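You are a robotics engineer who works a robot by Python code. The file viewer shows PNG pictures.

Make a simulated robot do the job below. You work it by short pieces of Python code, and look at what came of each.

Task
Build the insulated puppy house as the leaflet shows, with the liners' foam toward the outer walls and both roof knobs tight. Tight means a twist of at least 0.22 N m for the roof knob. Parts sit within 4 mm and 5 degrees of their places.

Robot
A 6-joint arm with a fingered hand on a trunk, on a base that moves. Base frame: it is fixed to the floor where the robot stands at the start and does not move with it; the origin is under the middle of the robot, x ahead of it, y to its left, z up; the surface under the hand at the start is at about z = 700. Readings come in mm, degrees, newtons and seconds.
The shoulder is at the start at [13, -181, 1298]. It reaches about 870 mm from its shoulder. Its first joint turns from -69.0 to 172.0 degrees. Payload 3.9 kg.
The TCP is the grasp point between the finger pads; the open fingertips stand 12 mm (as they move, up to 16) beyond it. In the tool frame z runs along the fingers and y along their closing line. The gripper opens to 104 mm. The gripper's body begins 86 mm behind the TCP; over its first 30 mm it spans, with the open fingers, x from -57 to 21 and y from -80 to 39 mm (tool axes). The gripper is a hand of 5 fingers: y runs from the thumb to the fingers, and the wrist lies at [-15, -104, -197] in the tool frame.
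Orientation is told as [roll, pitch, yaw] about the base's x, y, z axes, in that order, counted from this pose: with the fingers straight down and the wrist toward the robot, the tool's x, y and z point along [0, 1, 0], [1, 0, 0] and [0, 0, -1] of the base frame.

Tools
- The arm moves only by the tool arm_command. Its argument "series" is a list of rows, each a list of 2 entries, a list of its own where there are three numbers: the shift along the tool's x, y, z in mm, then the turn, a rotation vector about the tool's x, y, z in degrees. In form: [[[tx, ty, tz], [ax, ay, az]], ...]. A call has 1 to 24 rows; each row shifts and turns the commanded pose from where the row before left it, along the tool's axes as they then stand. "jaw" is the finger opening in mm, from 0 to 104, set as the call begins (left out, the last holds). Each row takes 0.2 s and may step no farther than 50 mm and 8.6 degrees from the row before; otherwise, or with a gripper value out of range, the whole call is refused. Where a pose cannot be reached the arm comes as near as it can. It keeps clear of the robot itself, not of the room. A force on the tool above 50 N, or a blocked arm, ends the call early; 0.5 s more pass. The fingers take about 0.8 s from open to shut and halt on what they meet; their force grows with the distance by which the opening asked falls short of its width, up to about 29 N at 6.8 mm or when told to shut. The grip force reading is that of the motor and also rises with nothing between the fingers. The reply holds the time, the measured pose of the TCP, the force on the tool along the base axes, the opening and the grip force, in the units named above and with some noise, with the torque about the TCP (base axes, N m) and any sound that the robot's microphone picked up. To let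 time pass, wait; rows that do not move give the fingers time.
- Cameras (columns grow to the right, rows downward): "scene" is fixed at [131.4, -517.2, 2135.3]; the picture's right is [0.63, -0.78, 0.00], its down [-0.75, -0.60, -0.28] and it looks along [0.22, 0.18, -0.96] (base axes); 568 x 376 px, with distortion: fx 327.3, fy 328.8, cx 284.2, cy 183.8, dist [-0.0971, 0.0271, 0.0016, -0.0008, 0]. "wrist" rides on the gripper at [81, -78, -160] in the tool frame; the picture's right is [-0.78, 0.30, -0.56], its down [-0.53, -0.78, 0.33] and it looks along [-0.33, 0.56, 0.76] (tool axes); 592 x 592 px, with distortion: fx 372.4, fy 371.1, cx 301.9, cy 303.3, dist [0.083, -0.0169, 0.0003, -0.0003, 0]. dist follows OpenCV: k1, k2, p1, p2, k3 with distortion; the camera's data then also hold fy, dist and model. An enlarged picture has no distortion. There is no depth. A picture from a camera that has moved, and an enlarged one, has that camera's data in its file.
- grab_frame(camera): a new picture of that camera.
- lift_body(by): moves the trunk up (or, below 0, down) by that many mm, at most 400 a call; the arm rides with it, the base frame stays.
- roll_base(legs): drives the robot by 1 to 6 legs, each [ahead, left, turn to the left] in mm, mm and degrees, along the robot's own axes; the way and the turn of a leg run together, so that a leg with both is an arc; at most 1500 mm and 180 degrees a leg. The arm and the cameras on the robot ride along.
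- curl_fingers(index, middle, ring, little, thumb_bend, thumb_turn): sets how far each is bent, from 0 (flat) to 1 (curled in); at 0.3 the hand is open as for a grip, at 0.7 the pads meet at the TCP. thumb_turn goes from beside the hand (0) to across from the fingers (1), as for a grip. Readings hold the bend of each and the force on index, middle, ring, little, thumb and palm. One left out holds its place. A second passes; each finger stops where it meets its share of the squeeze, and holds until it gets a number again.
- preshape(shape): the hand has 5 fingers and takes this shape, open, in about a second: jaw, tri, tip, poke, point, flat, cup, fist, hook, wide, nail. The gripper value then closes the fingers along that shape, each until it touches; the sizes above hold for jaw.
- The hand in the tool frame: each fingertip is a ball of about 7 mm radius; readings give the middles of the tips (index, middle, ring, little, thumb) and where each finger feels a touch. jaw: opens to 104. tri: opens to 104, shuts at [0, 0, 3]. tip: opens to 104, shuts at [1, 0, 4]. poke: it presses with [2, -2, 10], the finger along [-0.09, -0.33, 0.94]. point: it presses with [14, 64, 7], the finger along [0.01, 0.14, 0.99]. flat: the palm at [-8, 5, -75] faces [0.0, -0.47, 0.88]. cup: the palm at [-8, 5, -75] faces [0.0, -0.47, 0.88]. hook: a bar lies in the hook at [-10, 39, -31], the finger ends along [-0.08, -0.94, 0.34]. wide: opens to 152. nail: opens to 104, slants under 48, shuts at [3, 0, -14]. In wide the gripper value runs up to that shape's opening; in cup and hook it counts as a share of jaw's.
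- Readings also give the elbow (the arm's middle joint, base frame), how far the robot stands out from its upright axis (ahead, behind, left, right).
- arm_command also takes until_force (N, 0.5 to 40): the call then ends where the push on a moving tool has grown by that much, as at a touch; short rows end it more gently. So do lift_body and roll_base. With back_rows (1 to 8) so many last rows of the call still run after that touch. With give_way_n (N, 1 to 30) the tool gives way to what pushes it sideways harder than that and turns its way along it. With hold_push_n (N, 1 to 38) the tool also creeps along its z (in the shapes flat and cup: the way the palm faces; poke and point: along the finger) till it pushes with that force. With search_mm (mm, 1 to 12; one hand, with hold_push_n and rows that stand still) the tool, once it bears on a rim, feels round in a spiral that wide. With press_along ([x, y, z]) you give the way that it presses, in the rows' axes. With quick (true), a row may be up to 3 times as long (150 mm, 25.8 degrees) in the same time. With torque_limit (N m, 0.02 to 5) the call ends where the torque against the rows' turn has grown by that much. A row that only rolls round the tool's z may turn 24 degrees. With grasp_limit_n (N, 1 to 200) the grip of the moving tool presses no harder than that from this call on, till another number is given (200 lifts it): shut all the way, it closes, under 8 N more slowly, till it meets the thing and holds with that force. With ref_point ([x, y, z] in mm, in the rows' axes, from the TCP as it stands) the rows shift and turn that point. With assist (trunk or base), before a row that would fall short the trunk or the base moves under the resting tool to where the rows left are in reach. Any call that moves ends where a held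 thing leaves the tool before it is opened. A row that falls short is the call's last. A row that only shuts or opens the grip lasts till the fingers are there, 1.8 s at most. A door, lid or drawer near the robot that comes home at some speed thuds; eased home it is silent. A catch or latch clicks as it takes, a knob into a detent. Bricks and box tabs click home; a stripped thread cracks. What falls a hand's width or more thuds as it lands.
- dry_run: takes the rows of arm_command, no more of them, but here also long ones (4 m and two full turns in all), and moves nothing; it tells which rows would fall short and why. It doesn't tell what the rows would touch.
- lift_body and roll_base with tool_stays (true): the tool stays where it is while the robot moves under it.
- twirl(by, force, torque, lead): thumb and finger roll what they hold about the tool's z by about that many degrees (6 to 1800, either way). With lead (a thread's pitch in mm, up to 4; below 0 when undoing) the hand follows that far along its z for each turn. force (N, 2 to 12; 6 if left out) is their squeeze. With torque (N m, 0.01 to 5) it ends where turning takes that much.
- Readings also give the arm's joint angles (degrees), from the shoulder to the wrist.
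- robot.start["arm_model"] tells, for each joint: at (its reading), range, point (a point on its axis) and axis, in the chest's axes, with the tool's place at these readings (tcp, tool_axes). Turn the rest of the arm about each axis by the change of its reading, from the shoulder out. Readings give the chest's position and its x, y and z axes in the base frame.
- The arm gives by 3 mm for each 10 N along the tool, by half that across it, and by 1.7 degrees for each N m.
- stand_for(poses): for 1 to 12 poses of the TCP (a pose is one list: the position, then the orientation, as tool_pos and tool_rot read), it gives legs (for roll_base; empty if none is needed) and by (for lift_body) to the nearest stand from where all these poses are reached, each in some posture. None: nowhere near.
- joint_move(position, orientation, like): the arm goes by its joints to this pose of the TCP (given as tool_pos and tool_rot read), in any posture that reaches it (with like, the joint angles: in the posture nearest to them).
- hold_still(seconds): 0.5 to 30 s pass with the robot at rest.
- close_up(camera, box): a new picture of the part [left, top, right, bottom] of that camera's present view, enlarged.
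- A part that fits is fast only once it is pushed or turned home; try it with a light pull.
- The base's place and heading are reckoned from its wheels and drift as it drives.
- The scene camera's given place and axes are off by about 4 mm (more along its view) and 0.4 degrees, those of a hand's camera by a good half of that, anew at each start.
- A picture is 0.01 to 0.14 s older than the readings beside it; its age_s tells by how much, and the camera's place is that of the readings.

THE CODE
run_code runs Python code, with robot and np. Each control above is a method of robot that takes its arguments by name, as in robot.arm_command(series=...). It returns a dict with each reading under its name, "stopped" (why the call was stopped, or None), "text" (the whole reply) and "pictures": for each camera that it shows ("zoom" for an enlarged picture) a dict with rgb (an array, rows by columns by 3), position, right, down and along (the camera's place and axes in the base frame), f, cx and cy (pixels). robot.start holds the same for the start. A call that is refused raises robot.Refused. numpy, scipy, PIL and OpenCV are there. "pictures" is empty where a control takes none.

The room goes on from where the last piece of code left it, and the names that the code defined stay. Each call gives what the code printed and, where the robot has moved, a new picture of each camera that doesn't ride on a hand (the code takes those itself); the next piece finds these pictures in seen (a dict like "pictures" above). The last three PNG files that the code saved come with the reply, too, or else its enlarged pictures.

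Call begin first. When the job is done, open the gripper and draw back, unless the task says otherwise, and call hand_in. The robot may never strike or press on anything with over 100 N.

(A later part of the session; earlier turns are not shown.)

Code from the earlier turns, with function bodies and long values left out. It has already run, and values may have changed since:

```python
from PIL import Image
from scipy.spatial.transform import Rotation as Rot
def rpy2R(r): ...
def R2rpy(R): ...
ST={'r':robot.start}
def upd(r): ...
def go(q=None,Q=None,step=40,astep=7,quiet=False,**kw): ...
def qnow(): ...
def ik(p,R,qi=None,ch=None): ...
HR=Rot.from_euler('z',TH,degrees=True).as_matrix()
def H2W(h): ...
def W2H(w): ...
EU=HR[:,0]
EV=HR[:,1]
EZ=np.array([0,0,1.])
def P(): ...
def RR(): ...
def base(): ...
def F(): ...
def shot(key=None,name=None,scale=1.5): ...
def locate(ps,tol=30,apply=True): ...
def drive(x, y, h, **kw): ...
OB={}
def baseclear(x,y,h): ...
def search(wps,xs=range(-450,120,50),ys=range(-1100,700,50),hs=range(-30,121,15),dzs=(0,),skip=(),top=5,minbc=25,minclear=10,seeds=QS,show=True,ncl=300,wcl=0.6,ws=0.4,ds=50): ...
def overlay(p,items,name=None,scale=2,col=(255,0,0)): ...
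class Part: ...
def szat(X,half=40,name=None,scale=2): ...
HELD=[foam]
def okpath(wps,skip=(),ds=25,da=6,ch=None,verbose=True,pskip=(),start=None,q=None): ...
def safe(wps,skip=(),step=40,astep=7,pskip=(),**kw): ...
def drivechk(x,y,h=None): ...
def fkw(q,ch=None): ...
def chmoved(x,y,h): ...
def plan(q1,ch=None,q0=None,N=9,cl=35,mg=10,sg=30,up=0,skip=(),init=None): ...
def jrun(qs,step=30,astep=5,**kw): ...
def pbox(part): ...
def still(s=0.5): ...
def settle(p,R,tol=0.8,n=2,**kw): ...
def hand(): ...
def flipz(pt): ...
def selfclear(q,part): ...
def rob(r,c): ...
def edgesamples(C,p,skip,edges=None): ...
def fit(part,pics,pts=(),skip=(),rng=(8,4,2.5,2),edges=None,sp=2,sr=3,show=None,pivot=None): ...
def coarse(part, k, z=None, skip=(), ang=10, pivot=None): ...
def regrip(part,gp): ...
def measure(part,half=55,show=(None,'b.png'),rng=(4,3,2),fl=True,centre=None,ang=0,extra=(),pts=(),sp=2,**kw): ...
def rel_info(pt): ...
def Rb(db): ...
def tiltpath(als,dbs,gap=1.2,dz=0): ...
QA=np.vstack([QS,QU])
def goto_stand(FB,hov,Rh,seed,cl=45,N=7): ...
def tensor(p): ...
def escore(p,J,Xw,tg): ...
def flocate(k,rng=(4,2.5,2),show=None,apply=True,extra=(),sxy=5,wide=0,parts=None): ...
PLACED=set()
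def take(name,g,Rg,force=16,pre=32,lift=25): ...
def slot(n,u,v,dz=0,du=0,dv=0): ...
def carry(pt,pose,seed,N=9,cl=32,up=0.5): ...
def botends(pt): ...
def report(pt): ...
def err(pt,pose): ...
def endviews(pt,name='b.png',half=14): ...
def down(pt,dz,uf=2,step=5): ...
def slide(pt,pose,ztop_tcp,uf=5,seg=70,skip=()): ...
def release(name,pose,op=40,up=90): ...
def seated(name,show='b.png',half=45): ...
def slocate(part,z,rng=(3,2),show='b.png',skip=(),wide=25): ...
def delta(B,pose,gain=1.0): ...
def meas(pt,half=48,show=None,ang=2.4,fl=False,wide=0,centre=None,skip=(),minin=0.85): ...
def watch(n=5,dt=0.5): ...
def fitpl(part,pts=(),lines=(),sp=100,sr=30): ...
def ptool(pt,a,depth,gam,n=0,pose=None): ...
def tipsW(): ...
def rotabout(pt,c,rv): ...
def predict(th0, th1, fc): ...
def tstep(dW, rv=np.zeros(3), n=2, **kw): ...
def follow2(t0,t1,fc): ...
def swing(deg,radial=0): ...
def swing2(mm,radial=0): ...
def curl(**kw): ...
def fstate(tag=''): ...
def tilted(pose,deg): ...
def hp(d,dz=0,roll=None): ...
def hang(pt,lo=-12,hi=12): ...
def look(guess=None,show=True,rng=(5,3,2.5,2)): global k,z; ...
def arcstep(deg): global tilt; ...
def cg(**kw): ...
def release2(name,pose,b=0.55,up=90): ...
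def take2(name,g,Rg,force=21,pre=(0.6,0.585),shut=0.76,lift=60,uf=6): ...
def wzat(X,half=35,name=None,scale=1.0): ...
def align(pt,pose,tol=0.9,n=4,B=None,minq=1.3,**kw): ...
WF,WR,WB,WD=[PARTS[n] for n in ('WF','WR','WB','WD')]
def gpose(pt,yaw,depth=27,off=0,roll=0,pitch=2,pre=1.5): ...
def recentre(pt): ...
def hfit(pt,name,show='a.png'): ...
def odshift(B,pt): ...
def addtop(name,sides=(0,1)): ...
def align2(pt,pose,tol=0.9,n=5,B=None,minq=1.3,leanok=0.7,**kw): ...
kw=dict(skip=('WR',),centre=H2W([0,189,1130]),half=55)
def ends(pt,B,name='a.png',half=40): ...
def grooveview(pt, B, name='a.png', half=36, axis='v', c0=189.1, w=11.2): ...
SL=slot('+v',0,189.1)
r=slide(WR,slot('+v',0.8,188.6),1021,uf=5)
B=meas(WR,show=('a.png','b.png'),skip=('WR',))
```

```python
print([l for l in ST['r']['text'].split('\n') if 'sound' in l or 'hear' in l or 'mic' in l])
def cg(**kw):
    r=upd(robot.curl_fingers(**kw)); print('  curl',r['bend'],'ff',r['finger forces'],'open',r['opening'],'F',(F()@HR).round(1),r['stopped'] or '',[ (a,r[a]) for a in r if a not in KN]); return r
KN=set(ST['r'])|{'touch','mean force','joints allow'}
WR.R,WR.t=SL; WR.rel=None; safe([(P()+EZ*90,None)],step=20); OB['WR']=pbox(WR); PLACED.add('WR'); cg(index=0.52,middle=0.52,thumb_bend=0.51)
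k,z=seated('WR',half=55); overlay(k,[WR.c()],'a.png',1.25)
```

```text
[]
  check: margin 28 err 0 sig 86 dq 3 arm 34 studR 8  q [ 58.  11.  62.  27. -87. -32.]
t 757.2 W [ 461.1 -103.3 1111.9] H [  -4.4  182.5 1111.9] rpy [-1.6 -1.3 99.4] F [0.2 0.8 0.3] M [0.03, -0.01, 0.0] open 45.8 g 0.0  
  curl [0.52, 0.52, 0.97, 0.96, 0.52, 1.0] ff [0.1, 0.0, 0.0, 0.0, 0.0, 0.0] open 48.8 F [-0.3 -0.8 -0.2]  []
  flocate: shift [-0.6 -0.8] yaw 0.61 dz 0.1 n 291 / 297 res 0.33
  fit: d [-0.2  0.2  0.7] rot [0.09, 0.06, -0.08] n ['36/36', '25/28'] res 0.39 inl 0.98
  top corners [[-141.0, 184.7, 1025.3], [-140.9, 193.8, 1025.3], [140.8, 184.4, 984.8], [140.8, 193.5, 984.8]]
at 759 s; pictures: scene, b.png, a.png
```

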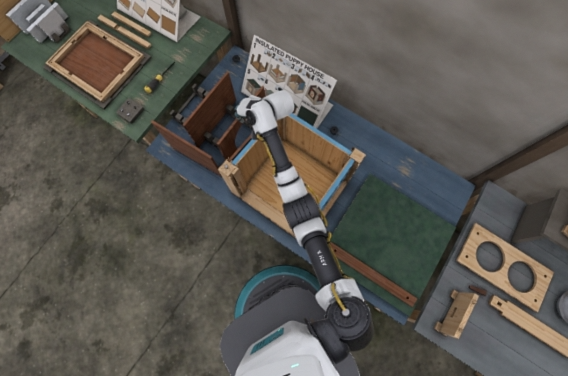

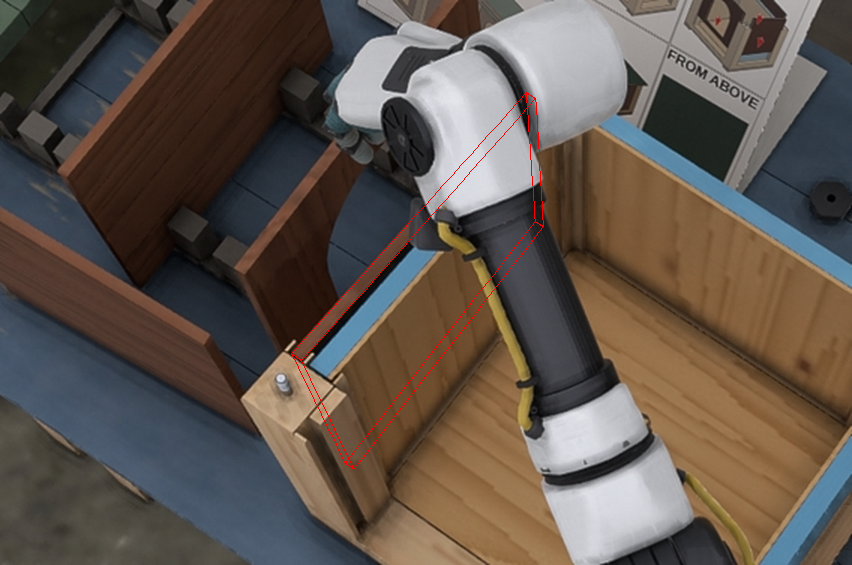

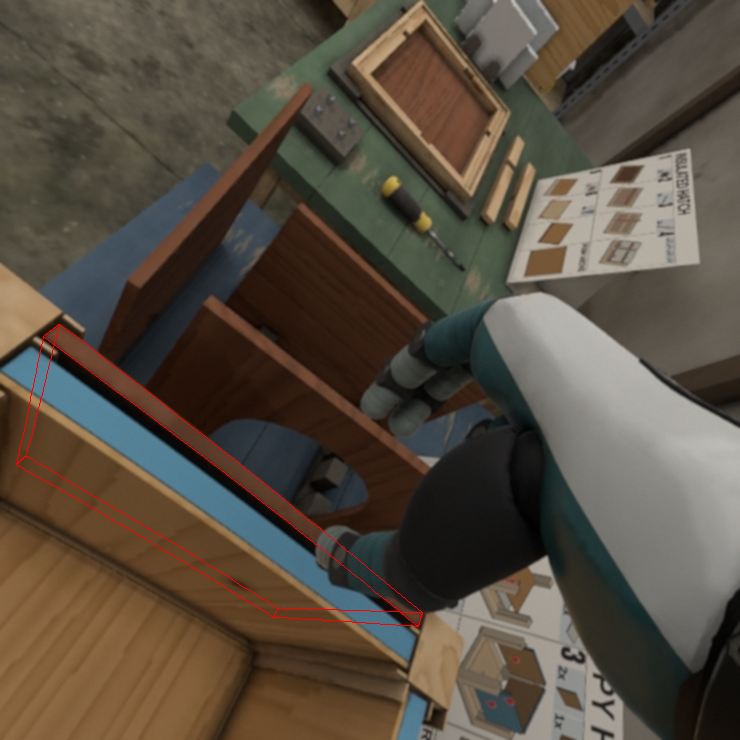

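```python
addtop('WR')
print('WB'); g,Rg=gpose(WB,95,depth=16,pitch=0,pre=4.5); r3=search([(g+EZ*100,Rg),(g,Rg),(g+EZ*370,Rg)],xs=range(-160,60,30),ys=range(-600,-100,40),hs=range(45,106,10),seeds=QA,minbc=40,top=5,skip=('WB',))
print('WD'); g,Rg=gpose(WD,95,depth=26,pitch=0,pre=4.5); r3=search([(g+EZ*100,Rg),(g,Rg),(g+EZ*370,Rg)],xs=range(-160,60,30),ys=range(-800,-300,40),hs=range(45,106,10),seeds=QA,minbc=40,top=5,skip=('WD',))
print('back'); gi=H2W([179,0,749+213]); Ri=rpy2R([0,0,8]); res2=search([(gi+EZ*340,Ri),(gi+EZ*25,Ri)],xs=range(-200,120,30),ys=range(-600,200,50),hs=range(-30,61,15),seeds=QA,minbc=40,top=8)
print('front'); gi=H2W([-179,0,749+252]); res2=search([(gi+EZ*340,Ri),(gi,Ri)],xs=range(-550,-200,30),ys=range(-600,200,50),hs=range(-30,61,15),seeds=QA,minbc=40,top=8)
```

```text
WB
14.3 (20, -440, 95, 0) m14 s49 cl58 studL [ 43.  36.  60.  41. -72. -22.] [  76.   35.   56.   29. -101.  -22.]
13.8 (-10, -440, 105, 0) m13 s52 cl62 studL [ 25.  56.  65.  60. -65. -17.] [  69.   53.   61.   41. -101.  -20.]
13.5 (-10, -360, 75, 0) m13 s42 cl47 studL [ 51.  17.  56.  31. -77. -33.] [  80.   16.   53.   26. -101.  -27.]
12.9 (-40, -400, 95, 0) m12 s44 cl51 studL [ 38.  45.  61.  51. -71. -26.] [  75.   43.   56.   36. -102.  -26.]
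12.9 (-70, -400, 105, 0) m14 s32 cl62 studL [ 16.  66.  63.  75. -59. -23.] [  68.   61.   58.   48. -101.  -25.]
WD
17.1 (20, -600, 85, 0) m17 s49 cl37 WR [ 53.  25.  56.  34. -78. -28.] [ 90.  23.  40.  22. -98. -28.]
15.6 (-40, -560, 85, 0) m15 s41 cl37 WR [ 51.  33.  56.  42. -79. -32.] [ 91.  30.  37.  25. -99. -34.]
14.9 (20, -560, 75, 0) m14 s59 cl37 WR [ 55.  15.  57.  29. -81. -31.] [  88.   14.   44.   23. -100.  -28.]
13.7 (-40, -520, 75, 0) m13 s50 cl37 WR [ 54.  23.  57.  37. -82. -35.] [  89.   21.   41.   26. -101.  -33.]
13.0 (-10, -640, 105, 0) m17 s32 cl37 WR [ 36.  55.  58.  57. -70. -22.] [ 92.  47.  36.  22. -98. -33.]
back
24.7 (-110, -350, 30, 0) m26 s61 cl85 studR [ 83.   5.  42. -10. -89.  14.] [ 55.   5.  38. -10. -57.  22.]
24.4 (-140, -200, 30, 0) m24 s66 cl99 LB [ 81.  20.  46.   1. -91.   3.] [ 50.  20.  43.   7. -59.   9.]
23.8 (-140, -400, 45, 0) m25 s59 cl68 studR [ 83.  19.  41.  -9. -89.  17.] [ 52.  18.  38.  -5. -58.  27.]
23.6 (-50, -50, 0, 0) m23 s66 cl98 postFL [ 83.   1.  45.   6. -91.  -7.] [ 55.   1.  42.   7. -60. -10.]
23.5 (-170, -300, 45, 0) m26 s58 cl90 studR [ 82.  29.  43.  -2. -89.   9.] [ 49.  28.  41.   7. -58.  19.]
23.3 (-110, -450, 45, 0) m23 s68 cl46 studR [ 81.  13.  45. -12. -92.  21.] [ 51.  13.  41. -11. -61.  32.]
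23.1 (-50, -550, 45, 0) m23 s64 cl43 studR [ 82.   1.  41. -20. -92.  29.] [ 54.   1.  36. -23. -62.  42.]
23.1 (-140, -150, 30, 0) m23 s68 cl99 LB [ 80.  26.  48.   6. -92.   0.] [ 48.  25.  46.  14. -60.   6.]
front
23.6 (-490, -250, 30, 0) m23 s63 cl121 postFR [ 88.  17.  40.  -3. -91.   5.] [ 50.  17.  47.   4. -62.  12.]
22.6 (-520, -450, 60, 0) m23 s56 cl121 postFR [ 87.  34.  39.  -9. -91.  15.] [ 42.  35.  48.   6. -64.  33.]
22.3 (-520, -300, 45, 0) m22 s62 cl121 postFR [ 86.  30.  42.  -3. -93.   7.] [ 43.  31.  51.  11. -63.  20.]
21.7 (-400, -50, 0, 0) m21 s65 cl121 postFR [ 88.   3.  42.   7. -93.  -8.] [ 53.   3.  48.   9. -64. -11.]
21.5 (-460, -150, 15, 0) m25 s53 cl121 postFR [ 90.   9.  36.   1. -89.  -2.] [ 54.   9.  43.   6. -61.   0.]
21.5 (-460, -350, 30, 0) m21 s74 cl121 postFR [ 86.   6.  43.  -9. -93.  12.] [ 50.   6.  48.  -7. -64.  20.]
21.4 (-490, -400, 45, 0) m21 s70 cl121 postFR [ 86.  20.  43.  -9. -94.  14.] [ 47.  20.  50.  -2. -65.  26.]
21.3 (-490, -200, 30, 0) m21 s67 cl121 postFR [ 86.  22.  44.   1. -94.   1.] [ 47.  23.  51.  10. -64.   9.]
at 759 s; pictures: none, as the robot has not moved
```

```python
r=safe([(P()+EZ*90,None)],step=30)
g,Rg=gpose(WB,95,depth=16,pitch=0,pre=4.5)
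FB=(-5,-405,87); print(baseclear(*FB))
goto_stand(FB,g+EZ*290,Rg,[76,30,56,29,-101,-22])
still(); k=shot(); flocate(k,wide=16,show='a.png'); k=shot(); flocate(k); print(base())
```

```text
check: margin 20 err 0 sig 94 dq 3 arm 68 studR 8  q [ 67.  11.  61.  27. -95. -30.]
t 759.7 W [ 460.1 -103.6 1201. ] H [  -5.4  182.2 1201. ] rpy [ -1.6  -1.3 100. ] F [ 0.6 -0.  -0.8] M [-0.02, 0.03, -0.02] open 48.9 g 0.1  
65.53372812630141
hover q [ 66.3  30.5  60.9  33.6 -95.9 -23.8] 0.0003759607202662667
  check: margin 19 err 0 sig 81 dq 2 arm 121 studR 8  q [ 67.  31.  60.  34. -96. -24.]
t 761.8 W [ 612.7 -222.7 1216.7] H [ 140.4   55.  1216.7] rpy [ 0.  -0.1 82.3] F [-0.6  0.9 -0.1] M [-0.03, 0.01, 0.04] open 48.9 g 0.3  
drive: arm 135 studL 8 part 1000000000  base 57
t 765.2 W [ 489.6  180.3 1219.4] H [  39.5  464.1 1219.4] rpy [ 0.2 -0.4 99.2] F [0.  0.4 0. ] M [-0.01, -0.04, 0.01] open 48.9 g 0.0  
base [  -5.2 -401.5   86.6] stands out [680.0, 308.0, 289.0, 544.0]
  wide [51.4 -2.   4.   0.  15.1]
  flocate: shift [-1.2  3.4] yaw -0.03 dz 0.2 n 131 / 131 res 0.39
  flocate: shift [0.8 0.1] yaw 0.11 dz 0.1 n 117 / 119 res 0.36
[  -5.  -398.6   86.7]
at 766 s; pictures: scene, a.png
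```

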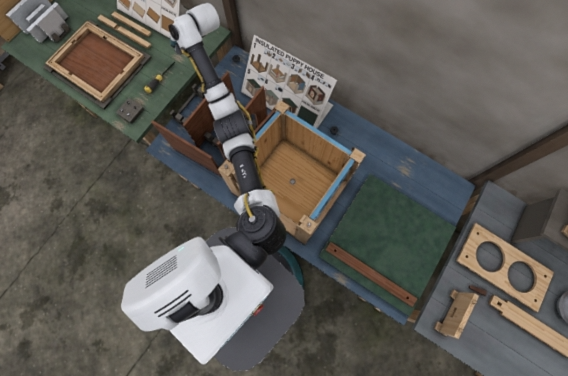

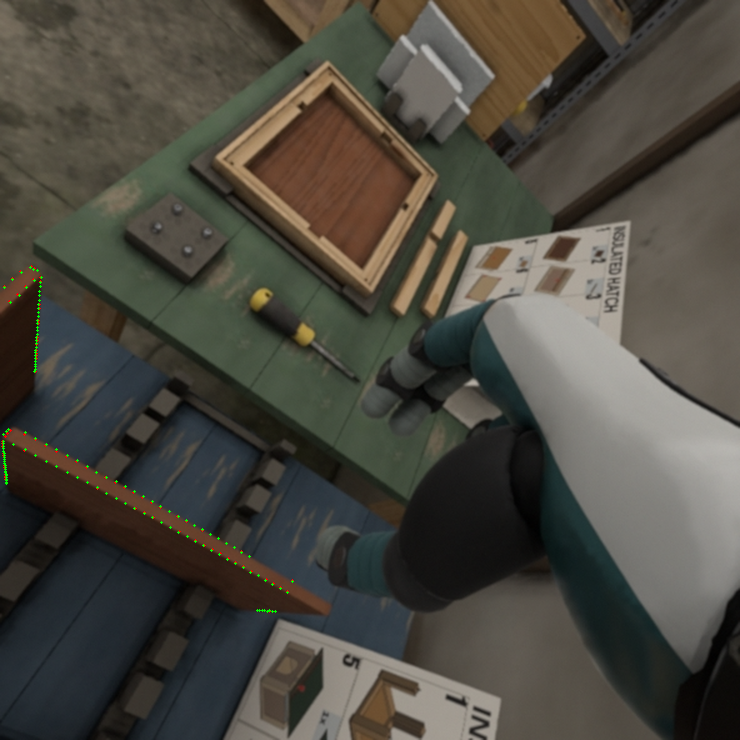

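```python
r=safe([(g+EZ*55,Rg)],step=25); settle(g+EZ*55,Rg)
still(); k=shot(); flocate(k); z=szat(WB.c().mean(0),45)
A=Part(WB.loc,WB.R,WB.t); fit(A,[k,z],rng=(4,2.5,2),sp=2,sr=1,skip=('WB',),pivot=WB.c().mean(0),show=('a.png','b.png')); print(A.c().round(1)[[0,1,6,7]],WB.c().round(1)[[0,1,6,7]])
```

```text
check: margin 19 err 0 sig 73 dq 3 arm 52 studL 6  q [ 46.  28.  52.  37. -69. -31.]
t 769.0 W [484.1 189.1 981.5] H [ 34.5 473.3 981.5] rpy [ 0.   0.  99.3] F [ 0.2  0.4 -1. ] M [0.01, 0.02, -0.01] open 48.9 g 0.0  
  flocate: shift [-0.5 -0.5] yaw 0.20 dz 0.2 n 92 / 92 res 0.20
  fit: d [ 0.3  0.2 -0.9] rot [-0.08, 0.06, -0.05] n ['106/112', '99/122'] res 0.21 inl 1.00
[[337.6 168.3 714.3]
 [337.8 168.7 943.2]
 [637.2 203.9 714. ]
 [637.4 204.3 942.9]] [[337.4 168.2 715. ]
 [337.4 168.2 943.9]
 [636.9 204.1 715. ]
 [636.9 204.1 943.9]]
at 771 s; pictures: scene, a.png, b.png
```

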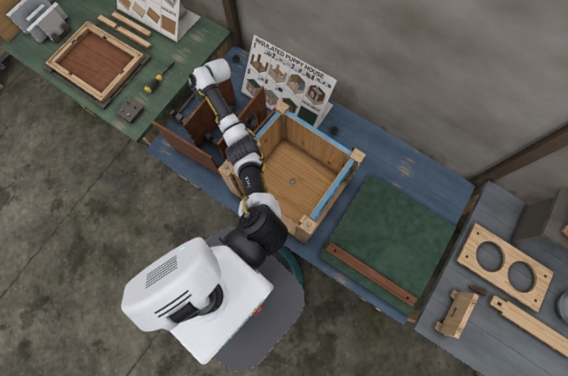

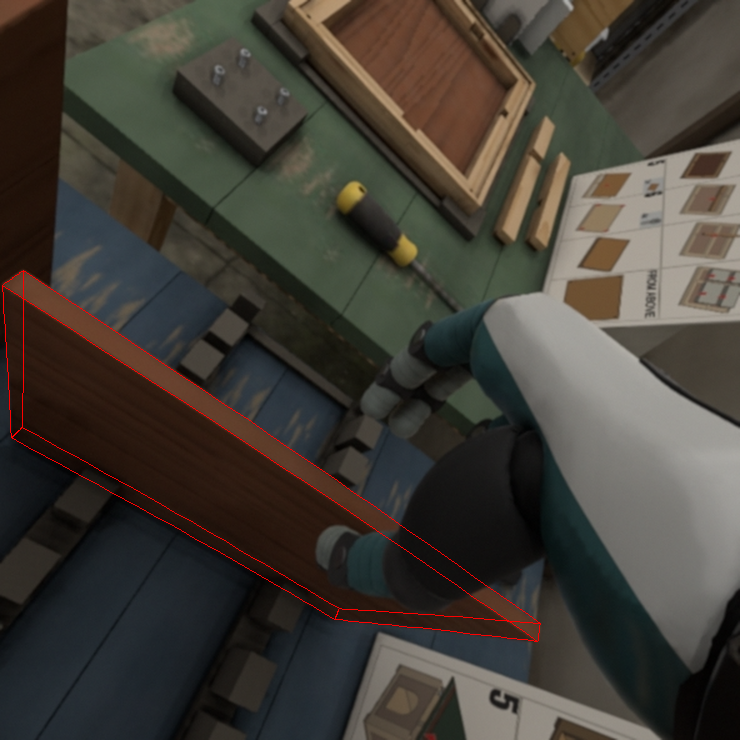

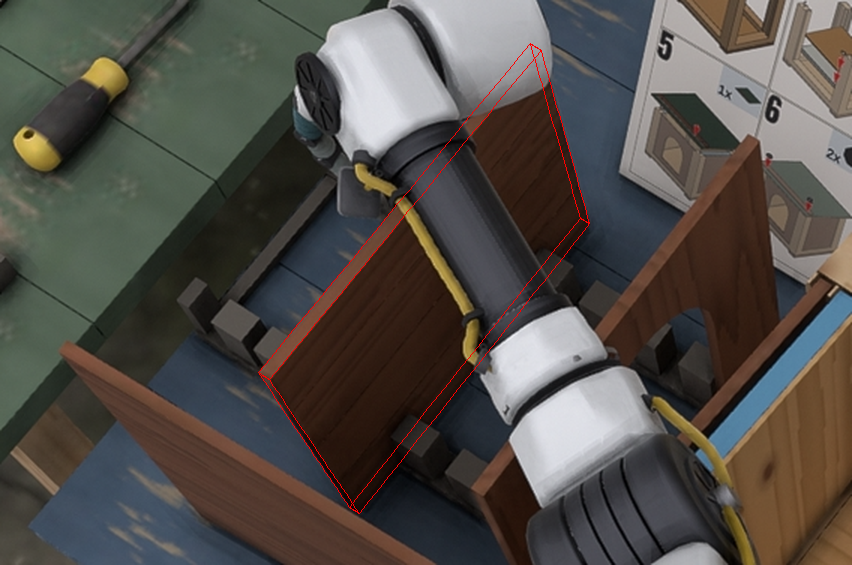

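```python
g,Rg=gpose(WB,95,depth=15,pitch=0,pre=4.5); g=g-Rg[:,1]*2
take2('WB',g,Rg,force=21,pre=(0.625,0.62),shut=0.8,lift=65,uf=10)
hfit(WB,'WB'); B=meas(WB,show=('a.png','b.png'),skip=('WB',))
```

```text
check: margin 39 err 0 sig 50 dq 5 arm 46 studL 9  q [ 47.  26.  41.  38. -61. -37.]
t 773.2 W [484.7 184.9 927.2] H [ 34.9 469.  927.2] rpy [-0.2 -0.3 99.5] F [-0.1 -0.1 -0.4] M [0.0, 0.01, 0.02] open 48.9 g 0.0  
  curl [0.62, 0.62, 0.97, 0.96, 0.63, 1.0] ff [0.1, 0.0, 0.0, 0.0, 0.0, 0.0] open 21.4 F [-0.1  0.2  0.6]  []
  curl [0.67, 0.69, 0.97, 0.96, 0.68, 1.0] ff [9.5, 8.8, 0.1, 0.0, 18.2, 0.0] open 5.8 F [ 0.6  0.4 -0.1]  []
  open 5.8 g 18.7 ff [9.2, 9.0, 0.1, 0.0, 18.1, 0.0] touch [[7.8, 9.2, 3.4], [-10.0, 7.4, 0.1], None, None, [2.5, -2.0, 0.8]]
  check: margin 40 err 0 sig 52 dq 6 arm 45 studL 9 part 52 WF q [ 45.  28.  55.  38. -71. -30.]
t 781.8 W [484.5 181.4 993.7] H [ 34.4 465.5 993.7] rpy [ 0.  -0.2 99.6] F [ 0.4  0.1 -3.3] M [-0.01, 0.0, 0.01] open 5.8 g 17.4  
  open 5.8 g 17.4 ff [9.6, 7.9, 0.1, 0.1, 17.3, 0.0] touch [[8.3, 9.0, 3.2], [-9.0, 6.6, 1.7], None, None, [1.9, -3.1, 1.5]]
  recentre 1.2
  coarse [-0.   0.8 -2.4] score 17 (median 6)
  fit: d [-0.8  0.2  0.3] rot [0.08, -0.85, -0.22] n ['97/97'] res 0.19 inl 1.00
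  gp [ -2.6  -3.5 213.2]
  q [1.0, 0.76] slip [-0.5  0.1 -0. ] scene-hand [-0.5  0.2  0. ] | ends [-114.3  469.1  780.4] [187.2 464.9 780.1] lean [0.1 0.8]
at 782 s; pictures: scene, a.png, b.png
```

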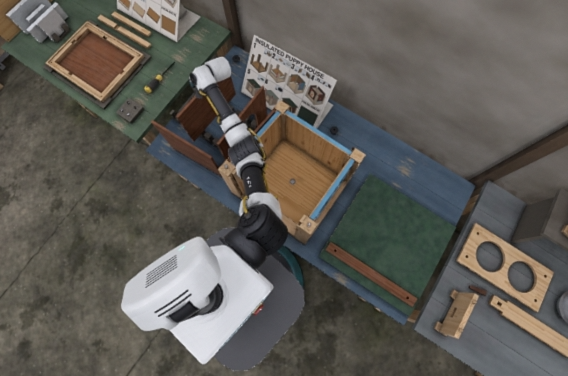

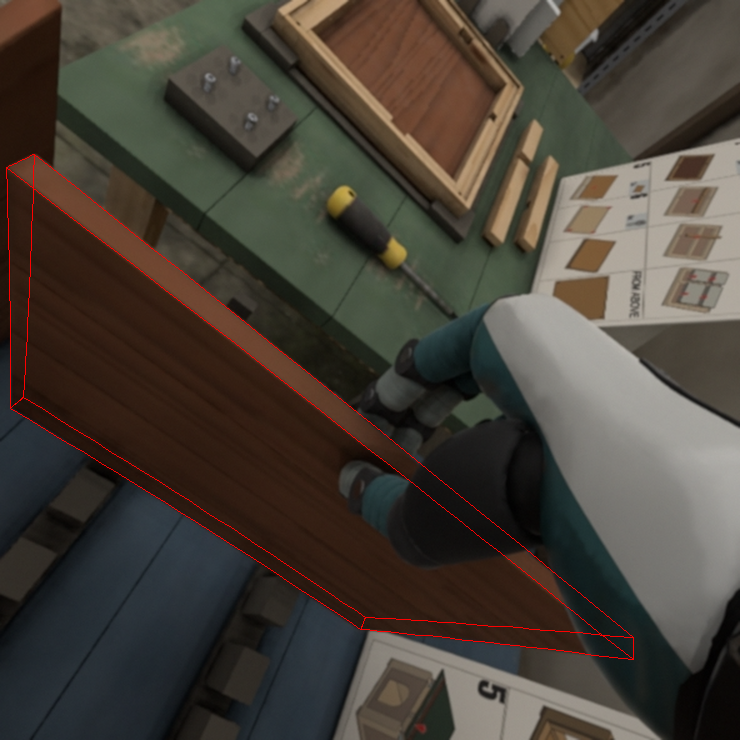

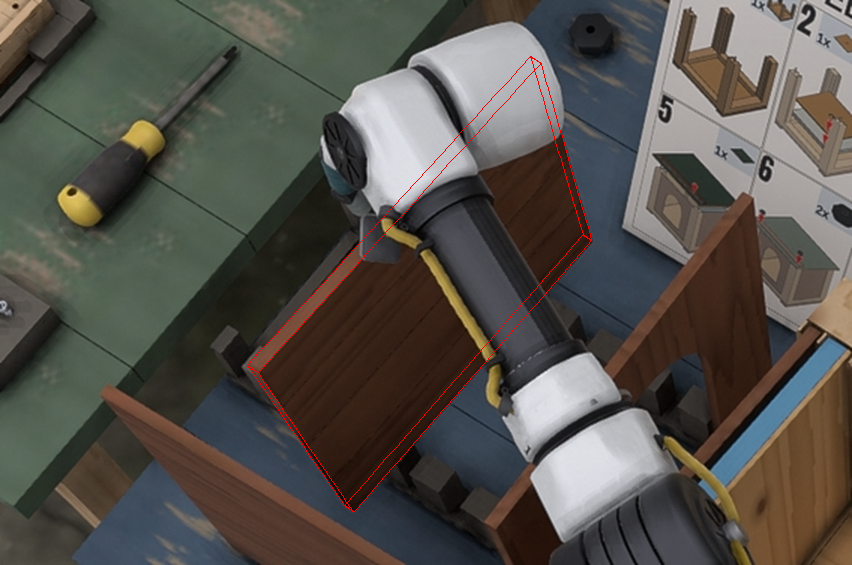

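```python
r=safe([(np.r_[P()[:2],1303],None)],step=20)
def transit(pt,pose,FB,seed,N=7):
    hov,Rh=pt.tool_for(*pose); ch=chmoved(*FB); qh,e=ik(hov,Rh,np.array(seed,float),ch); print(qh,e,R2rpy(Rh),'base',baseclear(*FB)); assert e<1
    qs=plan(qh,N=N,cl=35,up=0.6); print('self',min(round(selfclear(q,pt)) for q in qs),'tilt',max(np.degrees(np.arccos((fkw(q)[1]@pt.rel[0])[2,2])) for q in qs))
    jrun(qs,step=30,astep=4); hand()
    assert drivechk(*FB)>20; drive(*FB); pt.follow(); hand()
transit(WB,slot('+u',150,0,345),(-110,-330,28),[83,5,42,-10,-89,14])
still(1); hfit(WB,'WB'); k=shot(); locate([k]); k=shot(); flocate(k,show='c.png'); WB.follow()
kw=dict(skip=('WB',),half=55)
B=meas(WB,show=('a.png','b.png'),**kw)
```

```text
check: margin 13 err 0 sig 73 dq 4 arm 53 studL 6 part 51 WF q [  79.   28.   55.   28. -102.  -25.]
t 786.0 W [ 484.7  182.2 1303.5] H [  34.7  466.3 1303.5] rpy [ 0.  -0.2 99.6] F [ 0.   1.  -3.6] M [0.0, -0.01, -0.01] open 5.8 g 17.3  
[ 77.5   3.2  56.4  -8.8 -97.   10.7] 0.0006828723777708788 [-0.2 -0.8 10.3] base 156.9737591001268
self 86 tilt 0.14531513164962828
  check: margin 13 err 0 sig 72 dq 5 arm 187 studL 8 part 114 WF q [ 77.   4.  57.  -8. -97.  10.]
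t 788.0 W [ 329.9  254.3 1306. ] H [-115.9  546.7 1306. ] rpy [ 0. -1. 69.] F [ 0.1  1.  -2.6] M [-0.02, 0.02, 0.0] open 5.8 g 17.1  
  open 5.8 g 17.1 ff [9.6, 7.5, 0.0, 0.0, 17.0, 0.0] touch [[7.7, 10.0, 3.0], [-8.8, 7.0, 0.6], None, None, [1.3, -0.6, 1.1]]
drive: arm 174 studL 8 part 66 LF base 64
t 792.0 W [ 626.1 -269.7 1304.6] H [ 151.3    7.3 1304.6] rpy [-0.1 -0.9 11.1] F [-0.8  0.2 -2.5] M [-0.02, 0.01, 0.02] open 5.4 g 16.2  
base [-111.4 -332.2   28.8] stands out [726.0, 315.0, 293.0, 365.0]
  open 5.4 g 16.2 ff [9.2, 7.3, 0.1, 0.0, 16.5, 0.0] touch [[7.8, 10.0, 2.8], [-8.9, 6.4, 0.2], None, None, [1.6, -1.1, 1.2]]
  recentre -0.7
  coarse [ 0.8  0.8 -3.2] score 27 (median 9)
  fit: d [-0.1  0.  -1. ] rot [0.16, -0.33, -0.05] n ['98/106'] res 0.23 inl 0.95
  gp [ -1.2  -3.  213.4]
matches [9]
too few
  flocate: shift [0.8 0. ] yaw -0.51 dz 0.0 n 47 / 54 res 0.49
  q [0.87, 0.45] slip [-0.2 -0.1 -0. ] scene-hand [0.5 1.1 0. ] | ends [ 162.  159. 1093.] [ 145.4 -142.1 1087.8] lean [ 0.3 -1. ]
at 794 s; pictures: scene, c.png, a.png, b.png
```

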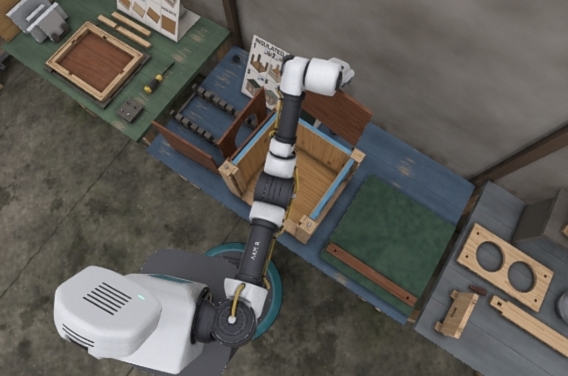

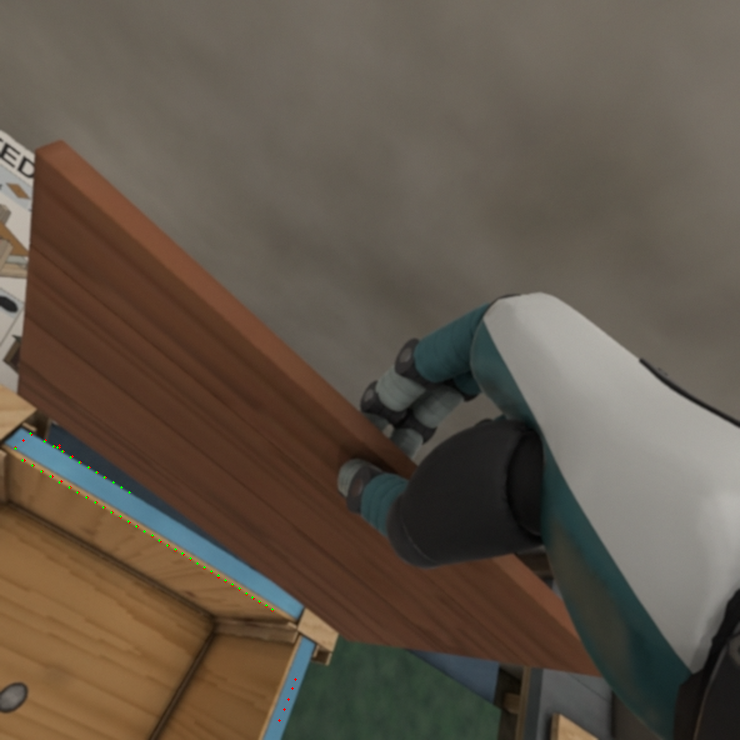

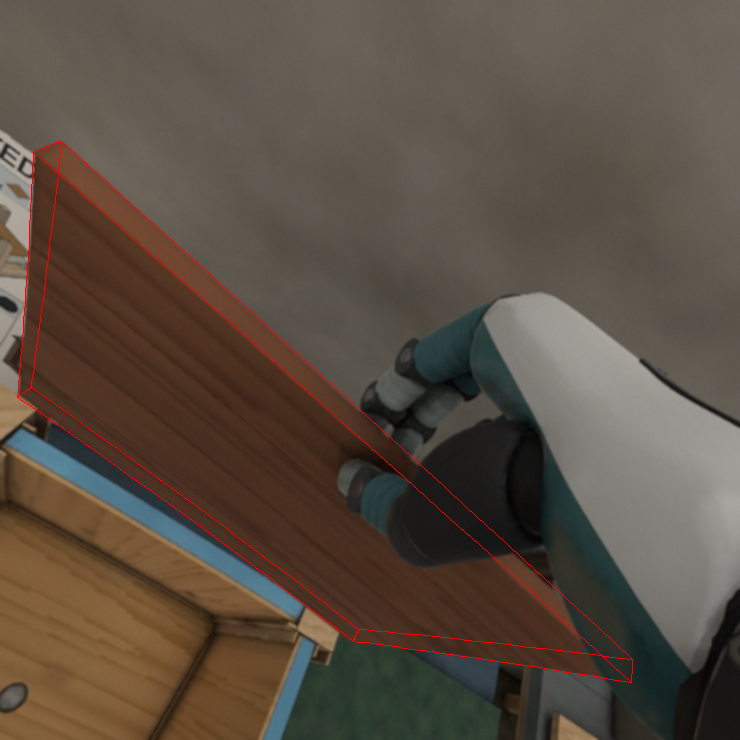

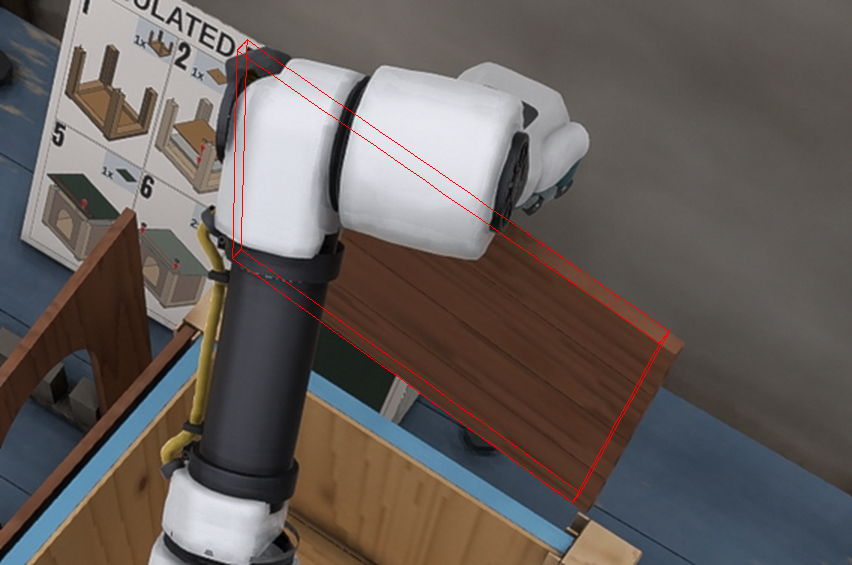

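```python
B=meas(WB,wide=14,**kw); odshift(B,WB)
k=shot(); flocate(k,show='c.png'); WB.follow()
B=meas(WB,show=('a.png','b.png'),**kw); hand(); print(ST['r']['fingertips'])
```

```text
q [0.88, 0.88] slip [-0.1  0.1 -0. ] scene-hand [ -0.3 -10.6   0. ] | ends [ 160.8  146.8 1092.4] [ 144.1 -154.3 1088.2] lean [ 0.4 -0.8]
  flocate: shift [0.5 0.6] yaw -0.29 dz -0.1 n 58 / 59 res 0.18
  q [0.89, 0.89] slip [-0.  -0.1  0. ] scene-hand [-0.  -0.1  0. ] | ends [ 161.7  146.7 1092.3] [ 144.1 -154.3 1088.1] lean [ 0.4 -0.8]
  open 5.4 g 16.6 ff [9.2, 7.3, 0.0, 0.0, 16.4, 0.0] touch [[7.6, 11.0, 3.6], [-8.2, 7.1, 0.3], None, None, [1.5, -0.9, 0.8]]
[[8.0, 13.8, 3.0], [-10.0, 11.2, 0.4], [-23.9, -12.8, -58.8], [-35.3, -8.0, -62.0], [3.3, -6.0, 0.5]]
at 795 s; pictures: scene, c.png, a.png, b.png
```

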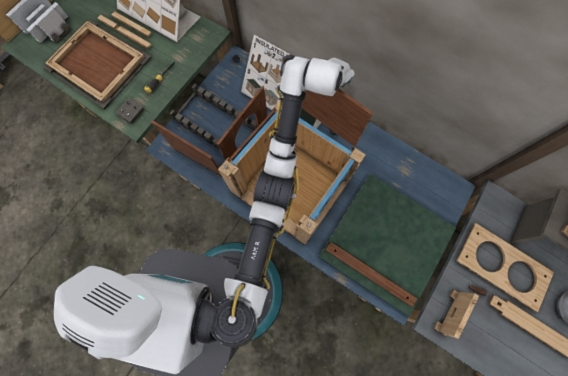

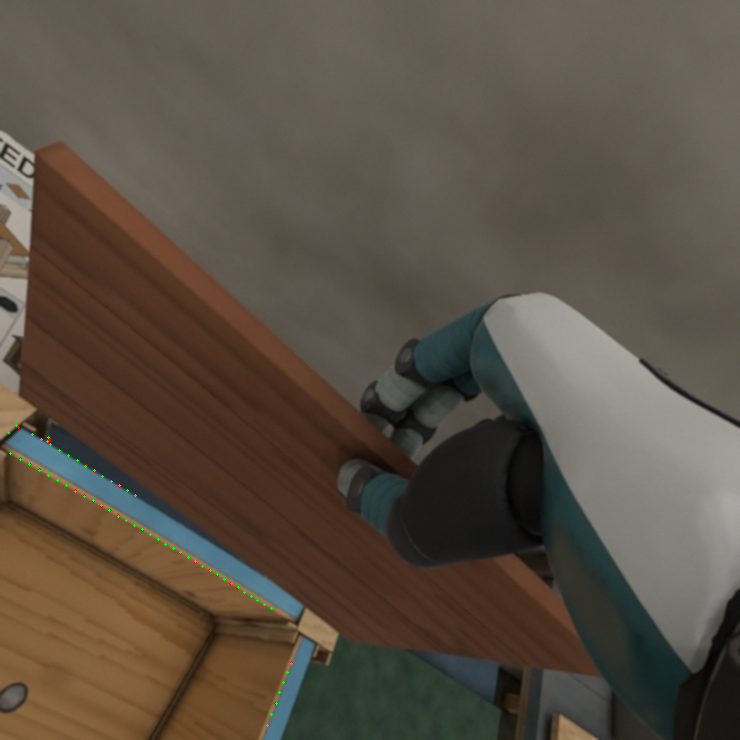

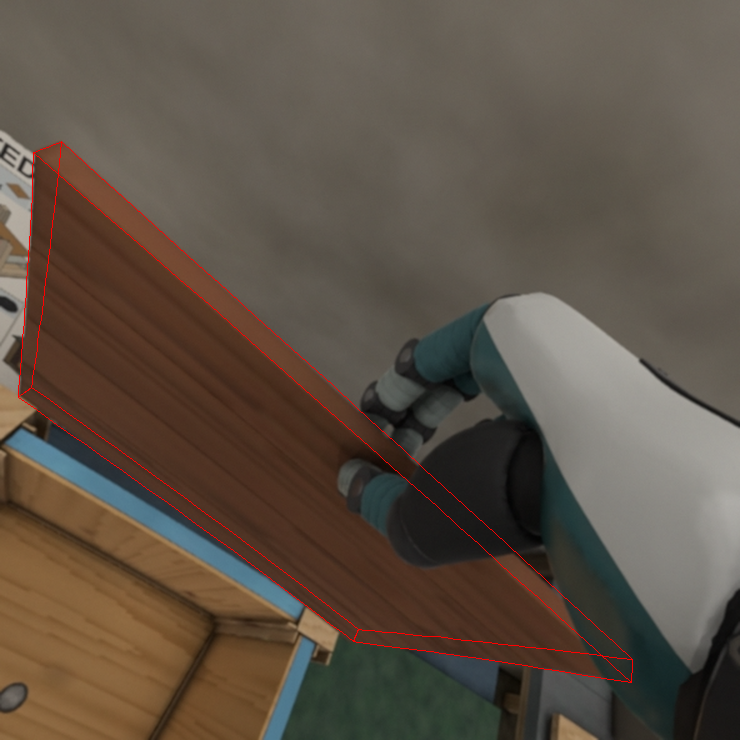

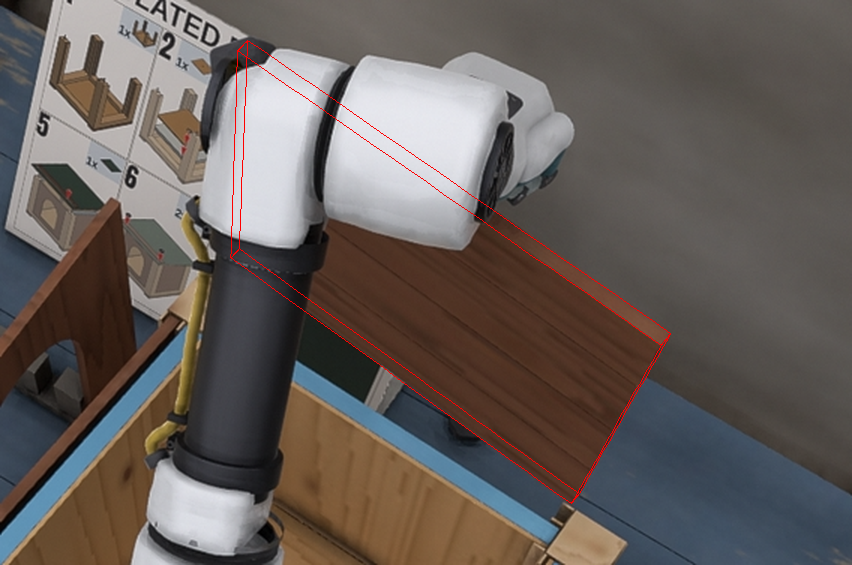

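```python
def align2(pt,pose,tol=0.9,n=5,B=None,minq=1.3,leanok=0.7,tiltok=1.3,**kw):
    B=B or meas(pt,**kw)
    for i in range(n):
        d=(B.c()-(B.loc@pose[0].T+pose[1]))[::2]; e=(np.abs(d[:,:2]).max(),abs(d[:,2].mean()))
        if B.q<minq: print('  poor fit'); break
        if e[0]<tol and e[1]<2.5: break
        g=1.0 if max(e)>6 else 0.65
        rv=pose[0].T@Rot.from_matrix(pose[0]@B.R.T).as_rotvec()
        rv[0]*=0.7 if abs(np.degrees(rv[0]))>leanok else 0; rv[1]*=0.7 if abs(np.degrees(rv[1]))>tiltok else 0; rv[2]*=0.9
        G=Rot.from_rotvec(pose[0]@rv).as_matrix(); go(G@(P()-B.t)+B.t+(pose[1]-B.t)*g,G@RR(),step=8 if max(e)>12 else 4,astep=1,quiet=True)
        B=meas(pt,**kw)
    return B
p,R=WB.tool_for(*slot('+u',179,0,262)); R=rpy2R([R2rpy(RR())[0],R2rpy(R)[1],R2rpy(R)[2]])
r=safe([(p,R)],step=12,astep=1)
B=align2(WB,slot('+u',179,0,241),**kw); ends(WB,B,half=30); hand()
```

```text
check: margin 18 err 0 sig 94 dq 3 arm 158 studR 8 part 24 postBR q [ 71.   5.  54.  -4. -87.   9.]
t 797.1 W [ 650.5 -273.7 1224.9] H [ 175.4    2.  1224.9] rpy [ 0.1 -0.8 13.5] F [-0.1  0.4 -2.3] M [-0.02, 0.06, -0.01] open 5.4 g 16.9  
  q [0.96, 0.96] slip [-0.3 -0.1 -0.1] scene-hand [ 0.1 -1.6  0. ] | ends [ 178.4  152.4 1013.1] [ 177.  -149.1 1009.3] lean [ 0.4 -0.7]
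  q [0.95, 0.97] slip [ 0.   0.2 -0.1] scene-hand [-0.1 -2.6  0. ] | ends [178.6 151.2 992.1] [ 176.6 -150.3  988.3] lean [ 0.5 -0.7]
  q [0.94, 0.96] slip [ 0.4 -0.1  0.2] scene-hand [ 0.4 -0.3  0. ] | ends [180.6 151.1 992.2] [ 182.5 -150.4  987.7] lean [-0.  -0.8]
  q [0.94, 0.95] slip [ 0.1  0.1 -0.2] scene-hand [-0.4 -0.4  0. ] | ends [178.6 151.5 991.9] [ 179.8 -150.   987.2] lean [ 0.1 -0.9]
  open 5.4 g 15.9 ff [9.2, 7.2, 0.1, 0.0, 16.5, 0.0] touch [[8.1, 9.6, 2.7], [-9.5, 6.8, -0.2], None, None, [1.6, -0.6, 1.7]]
at 802 s; pictures: scene, a.png, b.png
```

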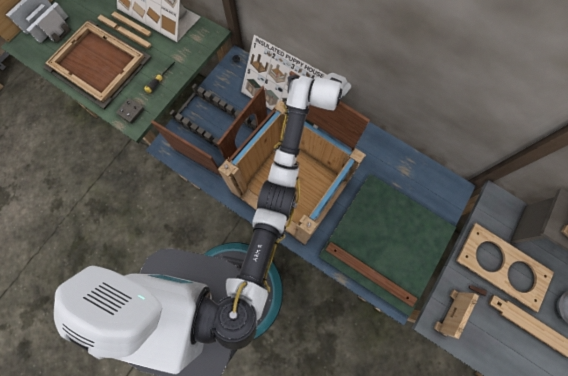

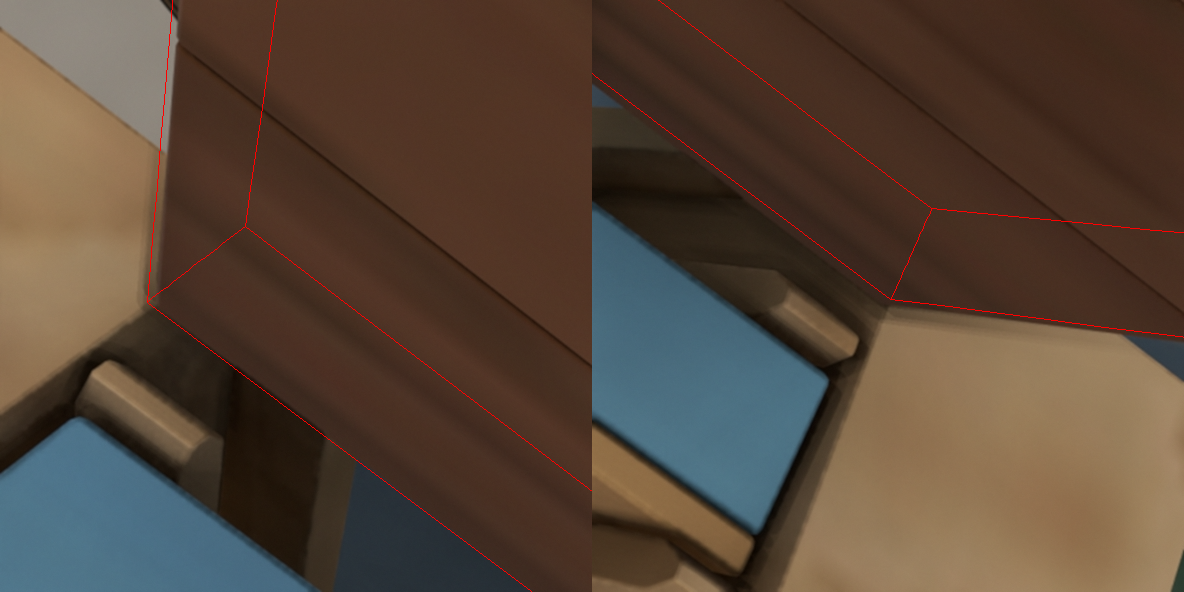

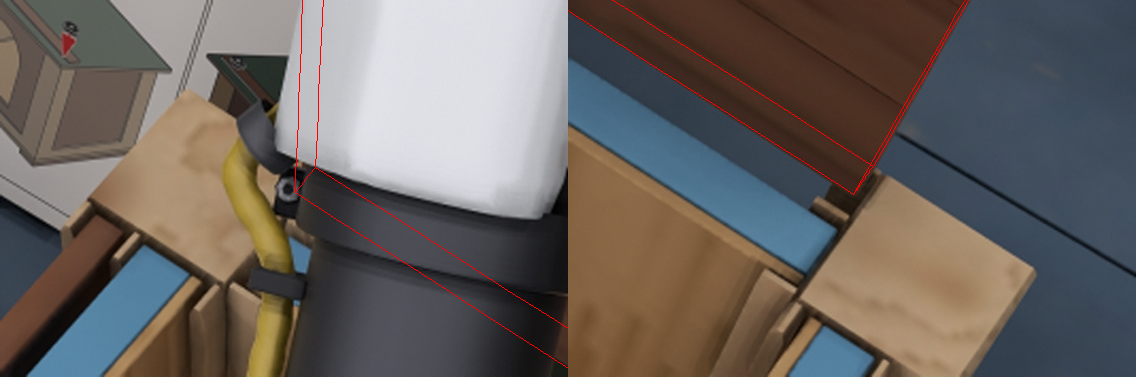

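```python
def ribbox(u0,u1,v0,v1,z1): return H2W(np.array([[u,v,zz] for u in (u0,u1) for v in (v0,v1) for zz in (z1-12,z1)]))
def ribs_back(s): return [ribbox(168.5,173.4,s*142.3,s*152.3,980),ribbox(184.6,189.5,s*142.3,s*152.3,978)]
c=WB.c(); ims=[]; EE=[]
for i,s in ((0,1),(4,-1)):
    e=wzat(c[i],22); EE.append(e); ims.append(np.array(overlay(e,ribs_back(s),None,1,col=(0,255,0))))
Image.fromarray(np.hstack(ims)).save('a.png')
e=szat(B.c()[4],7); EE.append(e); overlay(e,ribs_back(-1),'b.png',2,col=(0,255,0))
print(W2H(c)[[0,4]],W2H(B.c())[[0,4]],W2H(EE[0]['position']))
```

```text
[[ 174.4  152.   992. ]
 [ 176.1 -149.5  987. ]] [[ 173.9  151.5  991.9]
 [ 175.1 -150.   987.2]] [  81.4   64.1 1362.3]
at 802 s; pictures: a.png, b.png
```

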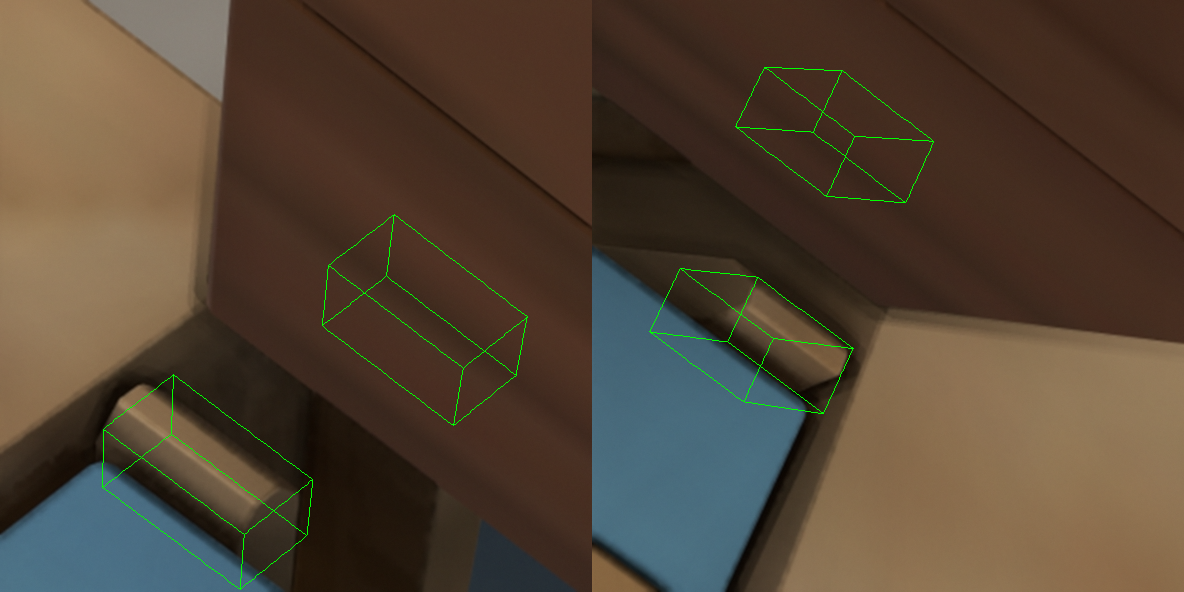

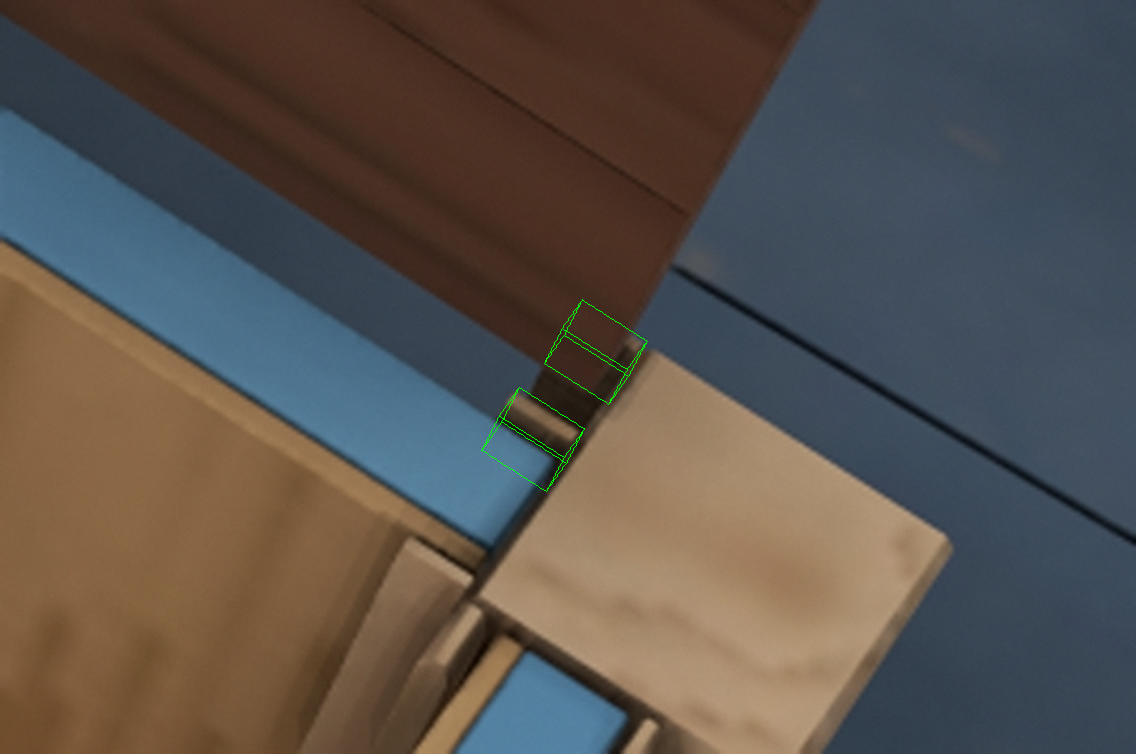

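```python
go(P()-EU*0.8-EZ*2-EV*0.5,None,quiet=True); WB.follow(); B=meas(WB,**kw)
r=go(P()-EZ*13,None,step=1.5,until_force=2.2); WB.follow()
B=meas(WB,**kw); ends(WB,B,half=30)
```

```text
q [0.94, 0.94] slip [-0.2  0.4  0.2] scene-hand [-1.2 -0.7 -0. ] | ends [176.  150.2 990.4] [ 177.6 -151.3  986.3] lean [ 0.3 -0.8]
t 804.8 W [ 650.1 -276.1 1190.1] H [ 174.8   -0.3 1190.1] rpy [-0.2 -1.3 14.1] F [ 0.2 -0.  -2.9] M [-0.05, 0.04, 0.0] open 5.4 g 15.8  
  q [0.92, 0.94] slip [-0.  -0.3 -0. ] scene-hand [-0.2 -1.3  0. ] | ends [176.6 150.7 978. ] [ 178.7 -150.8  973.9] lean [ 0.3 -0.8]
at 805 s; pictures: scene, a.png, b.png
```

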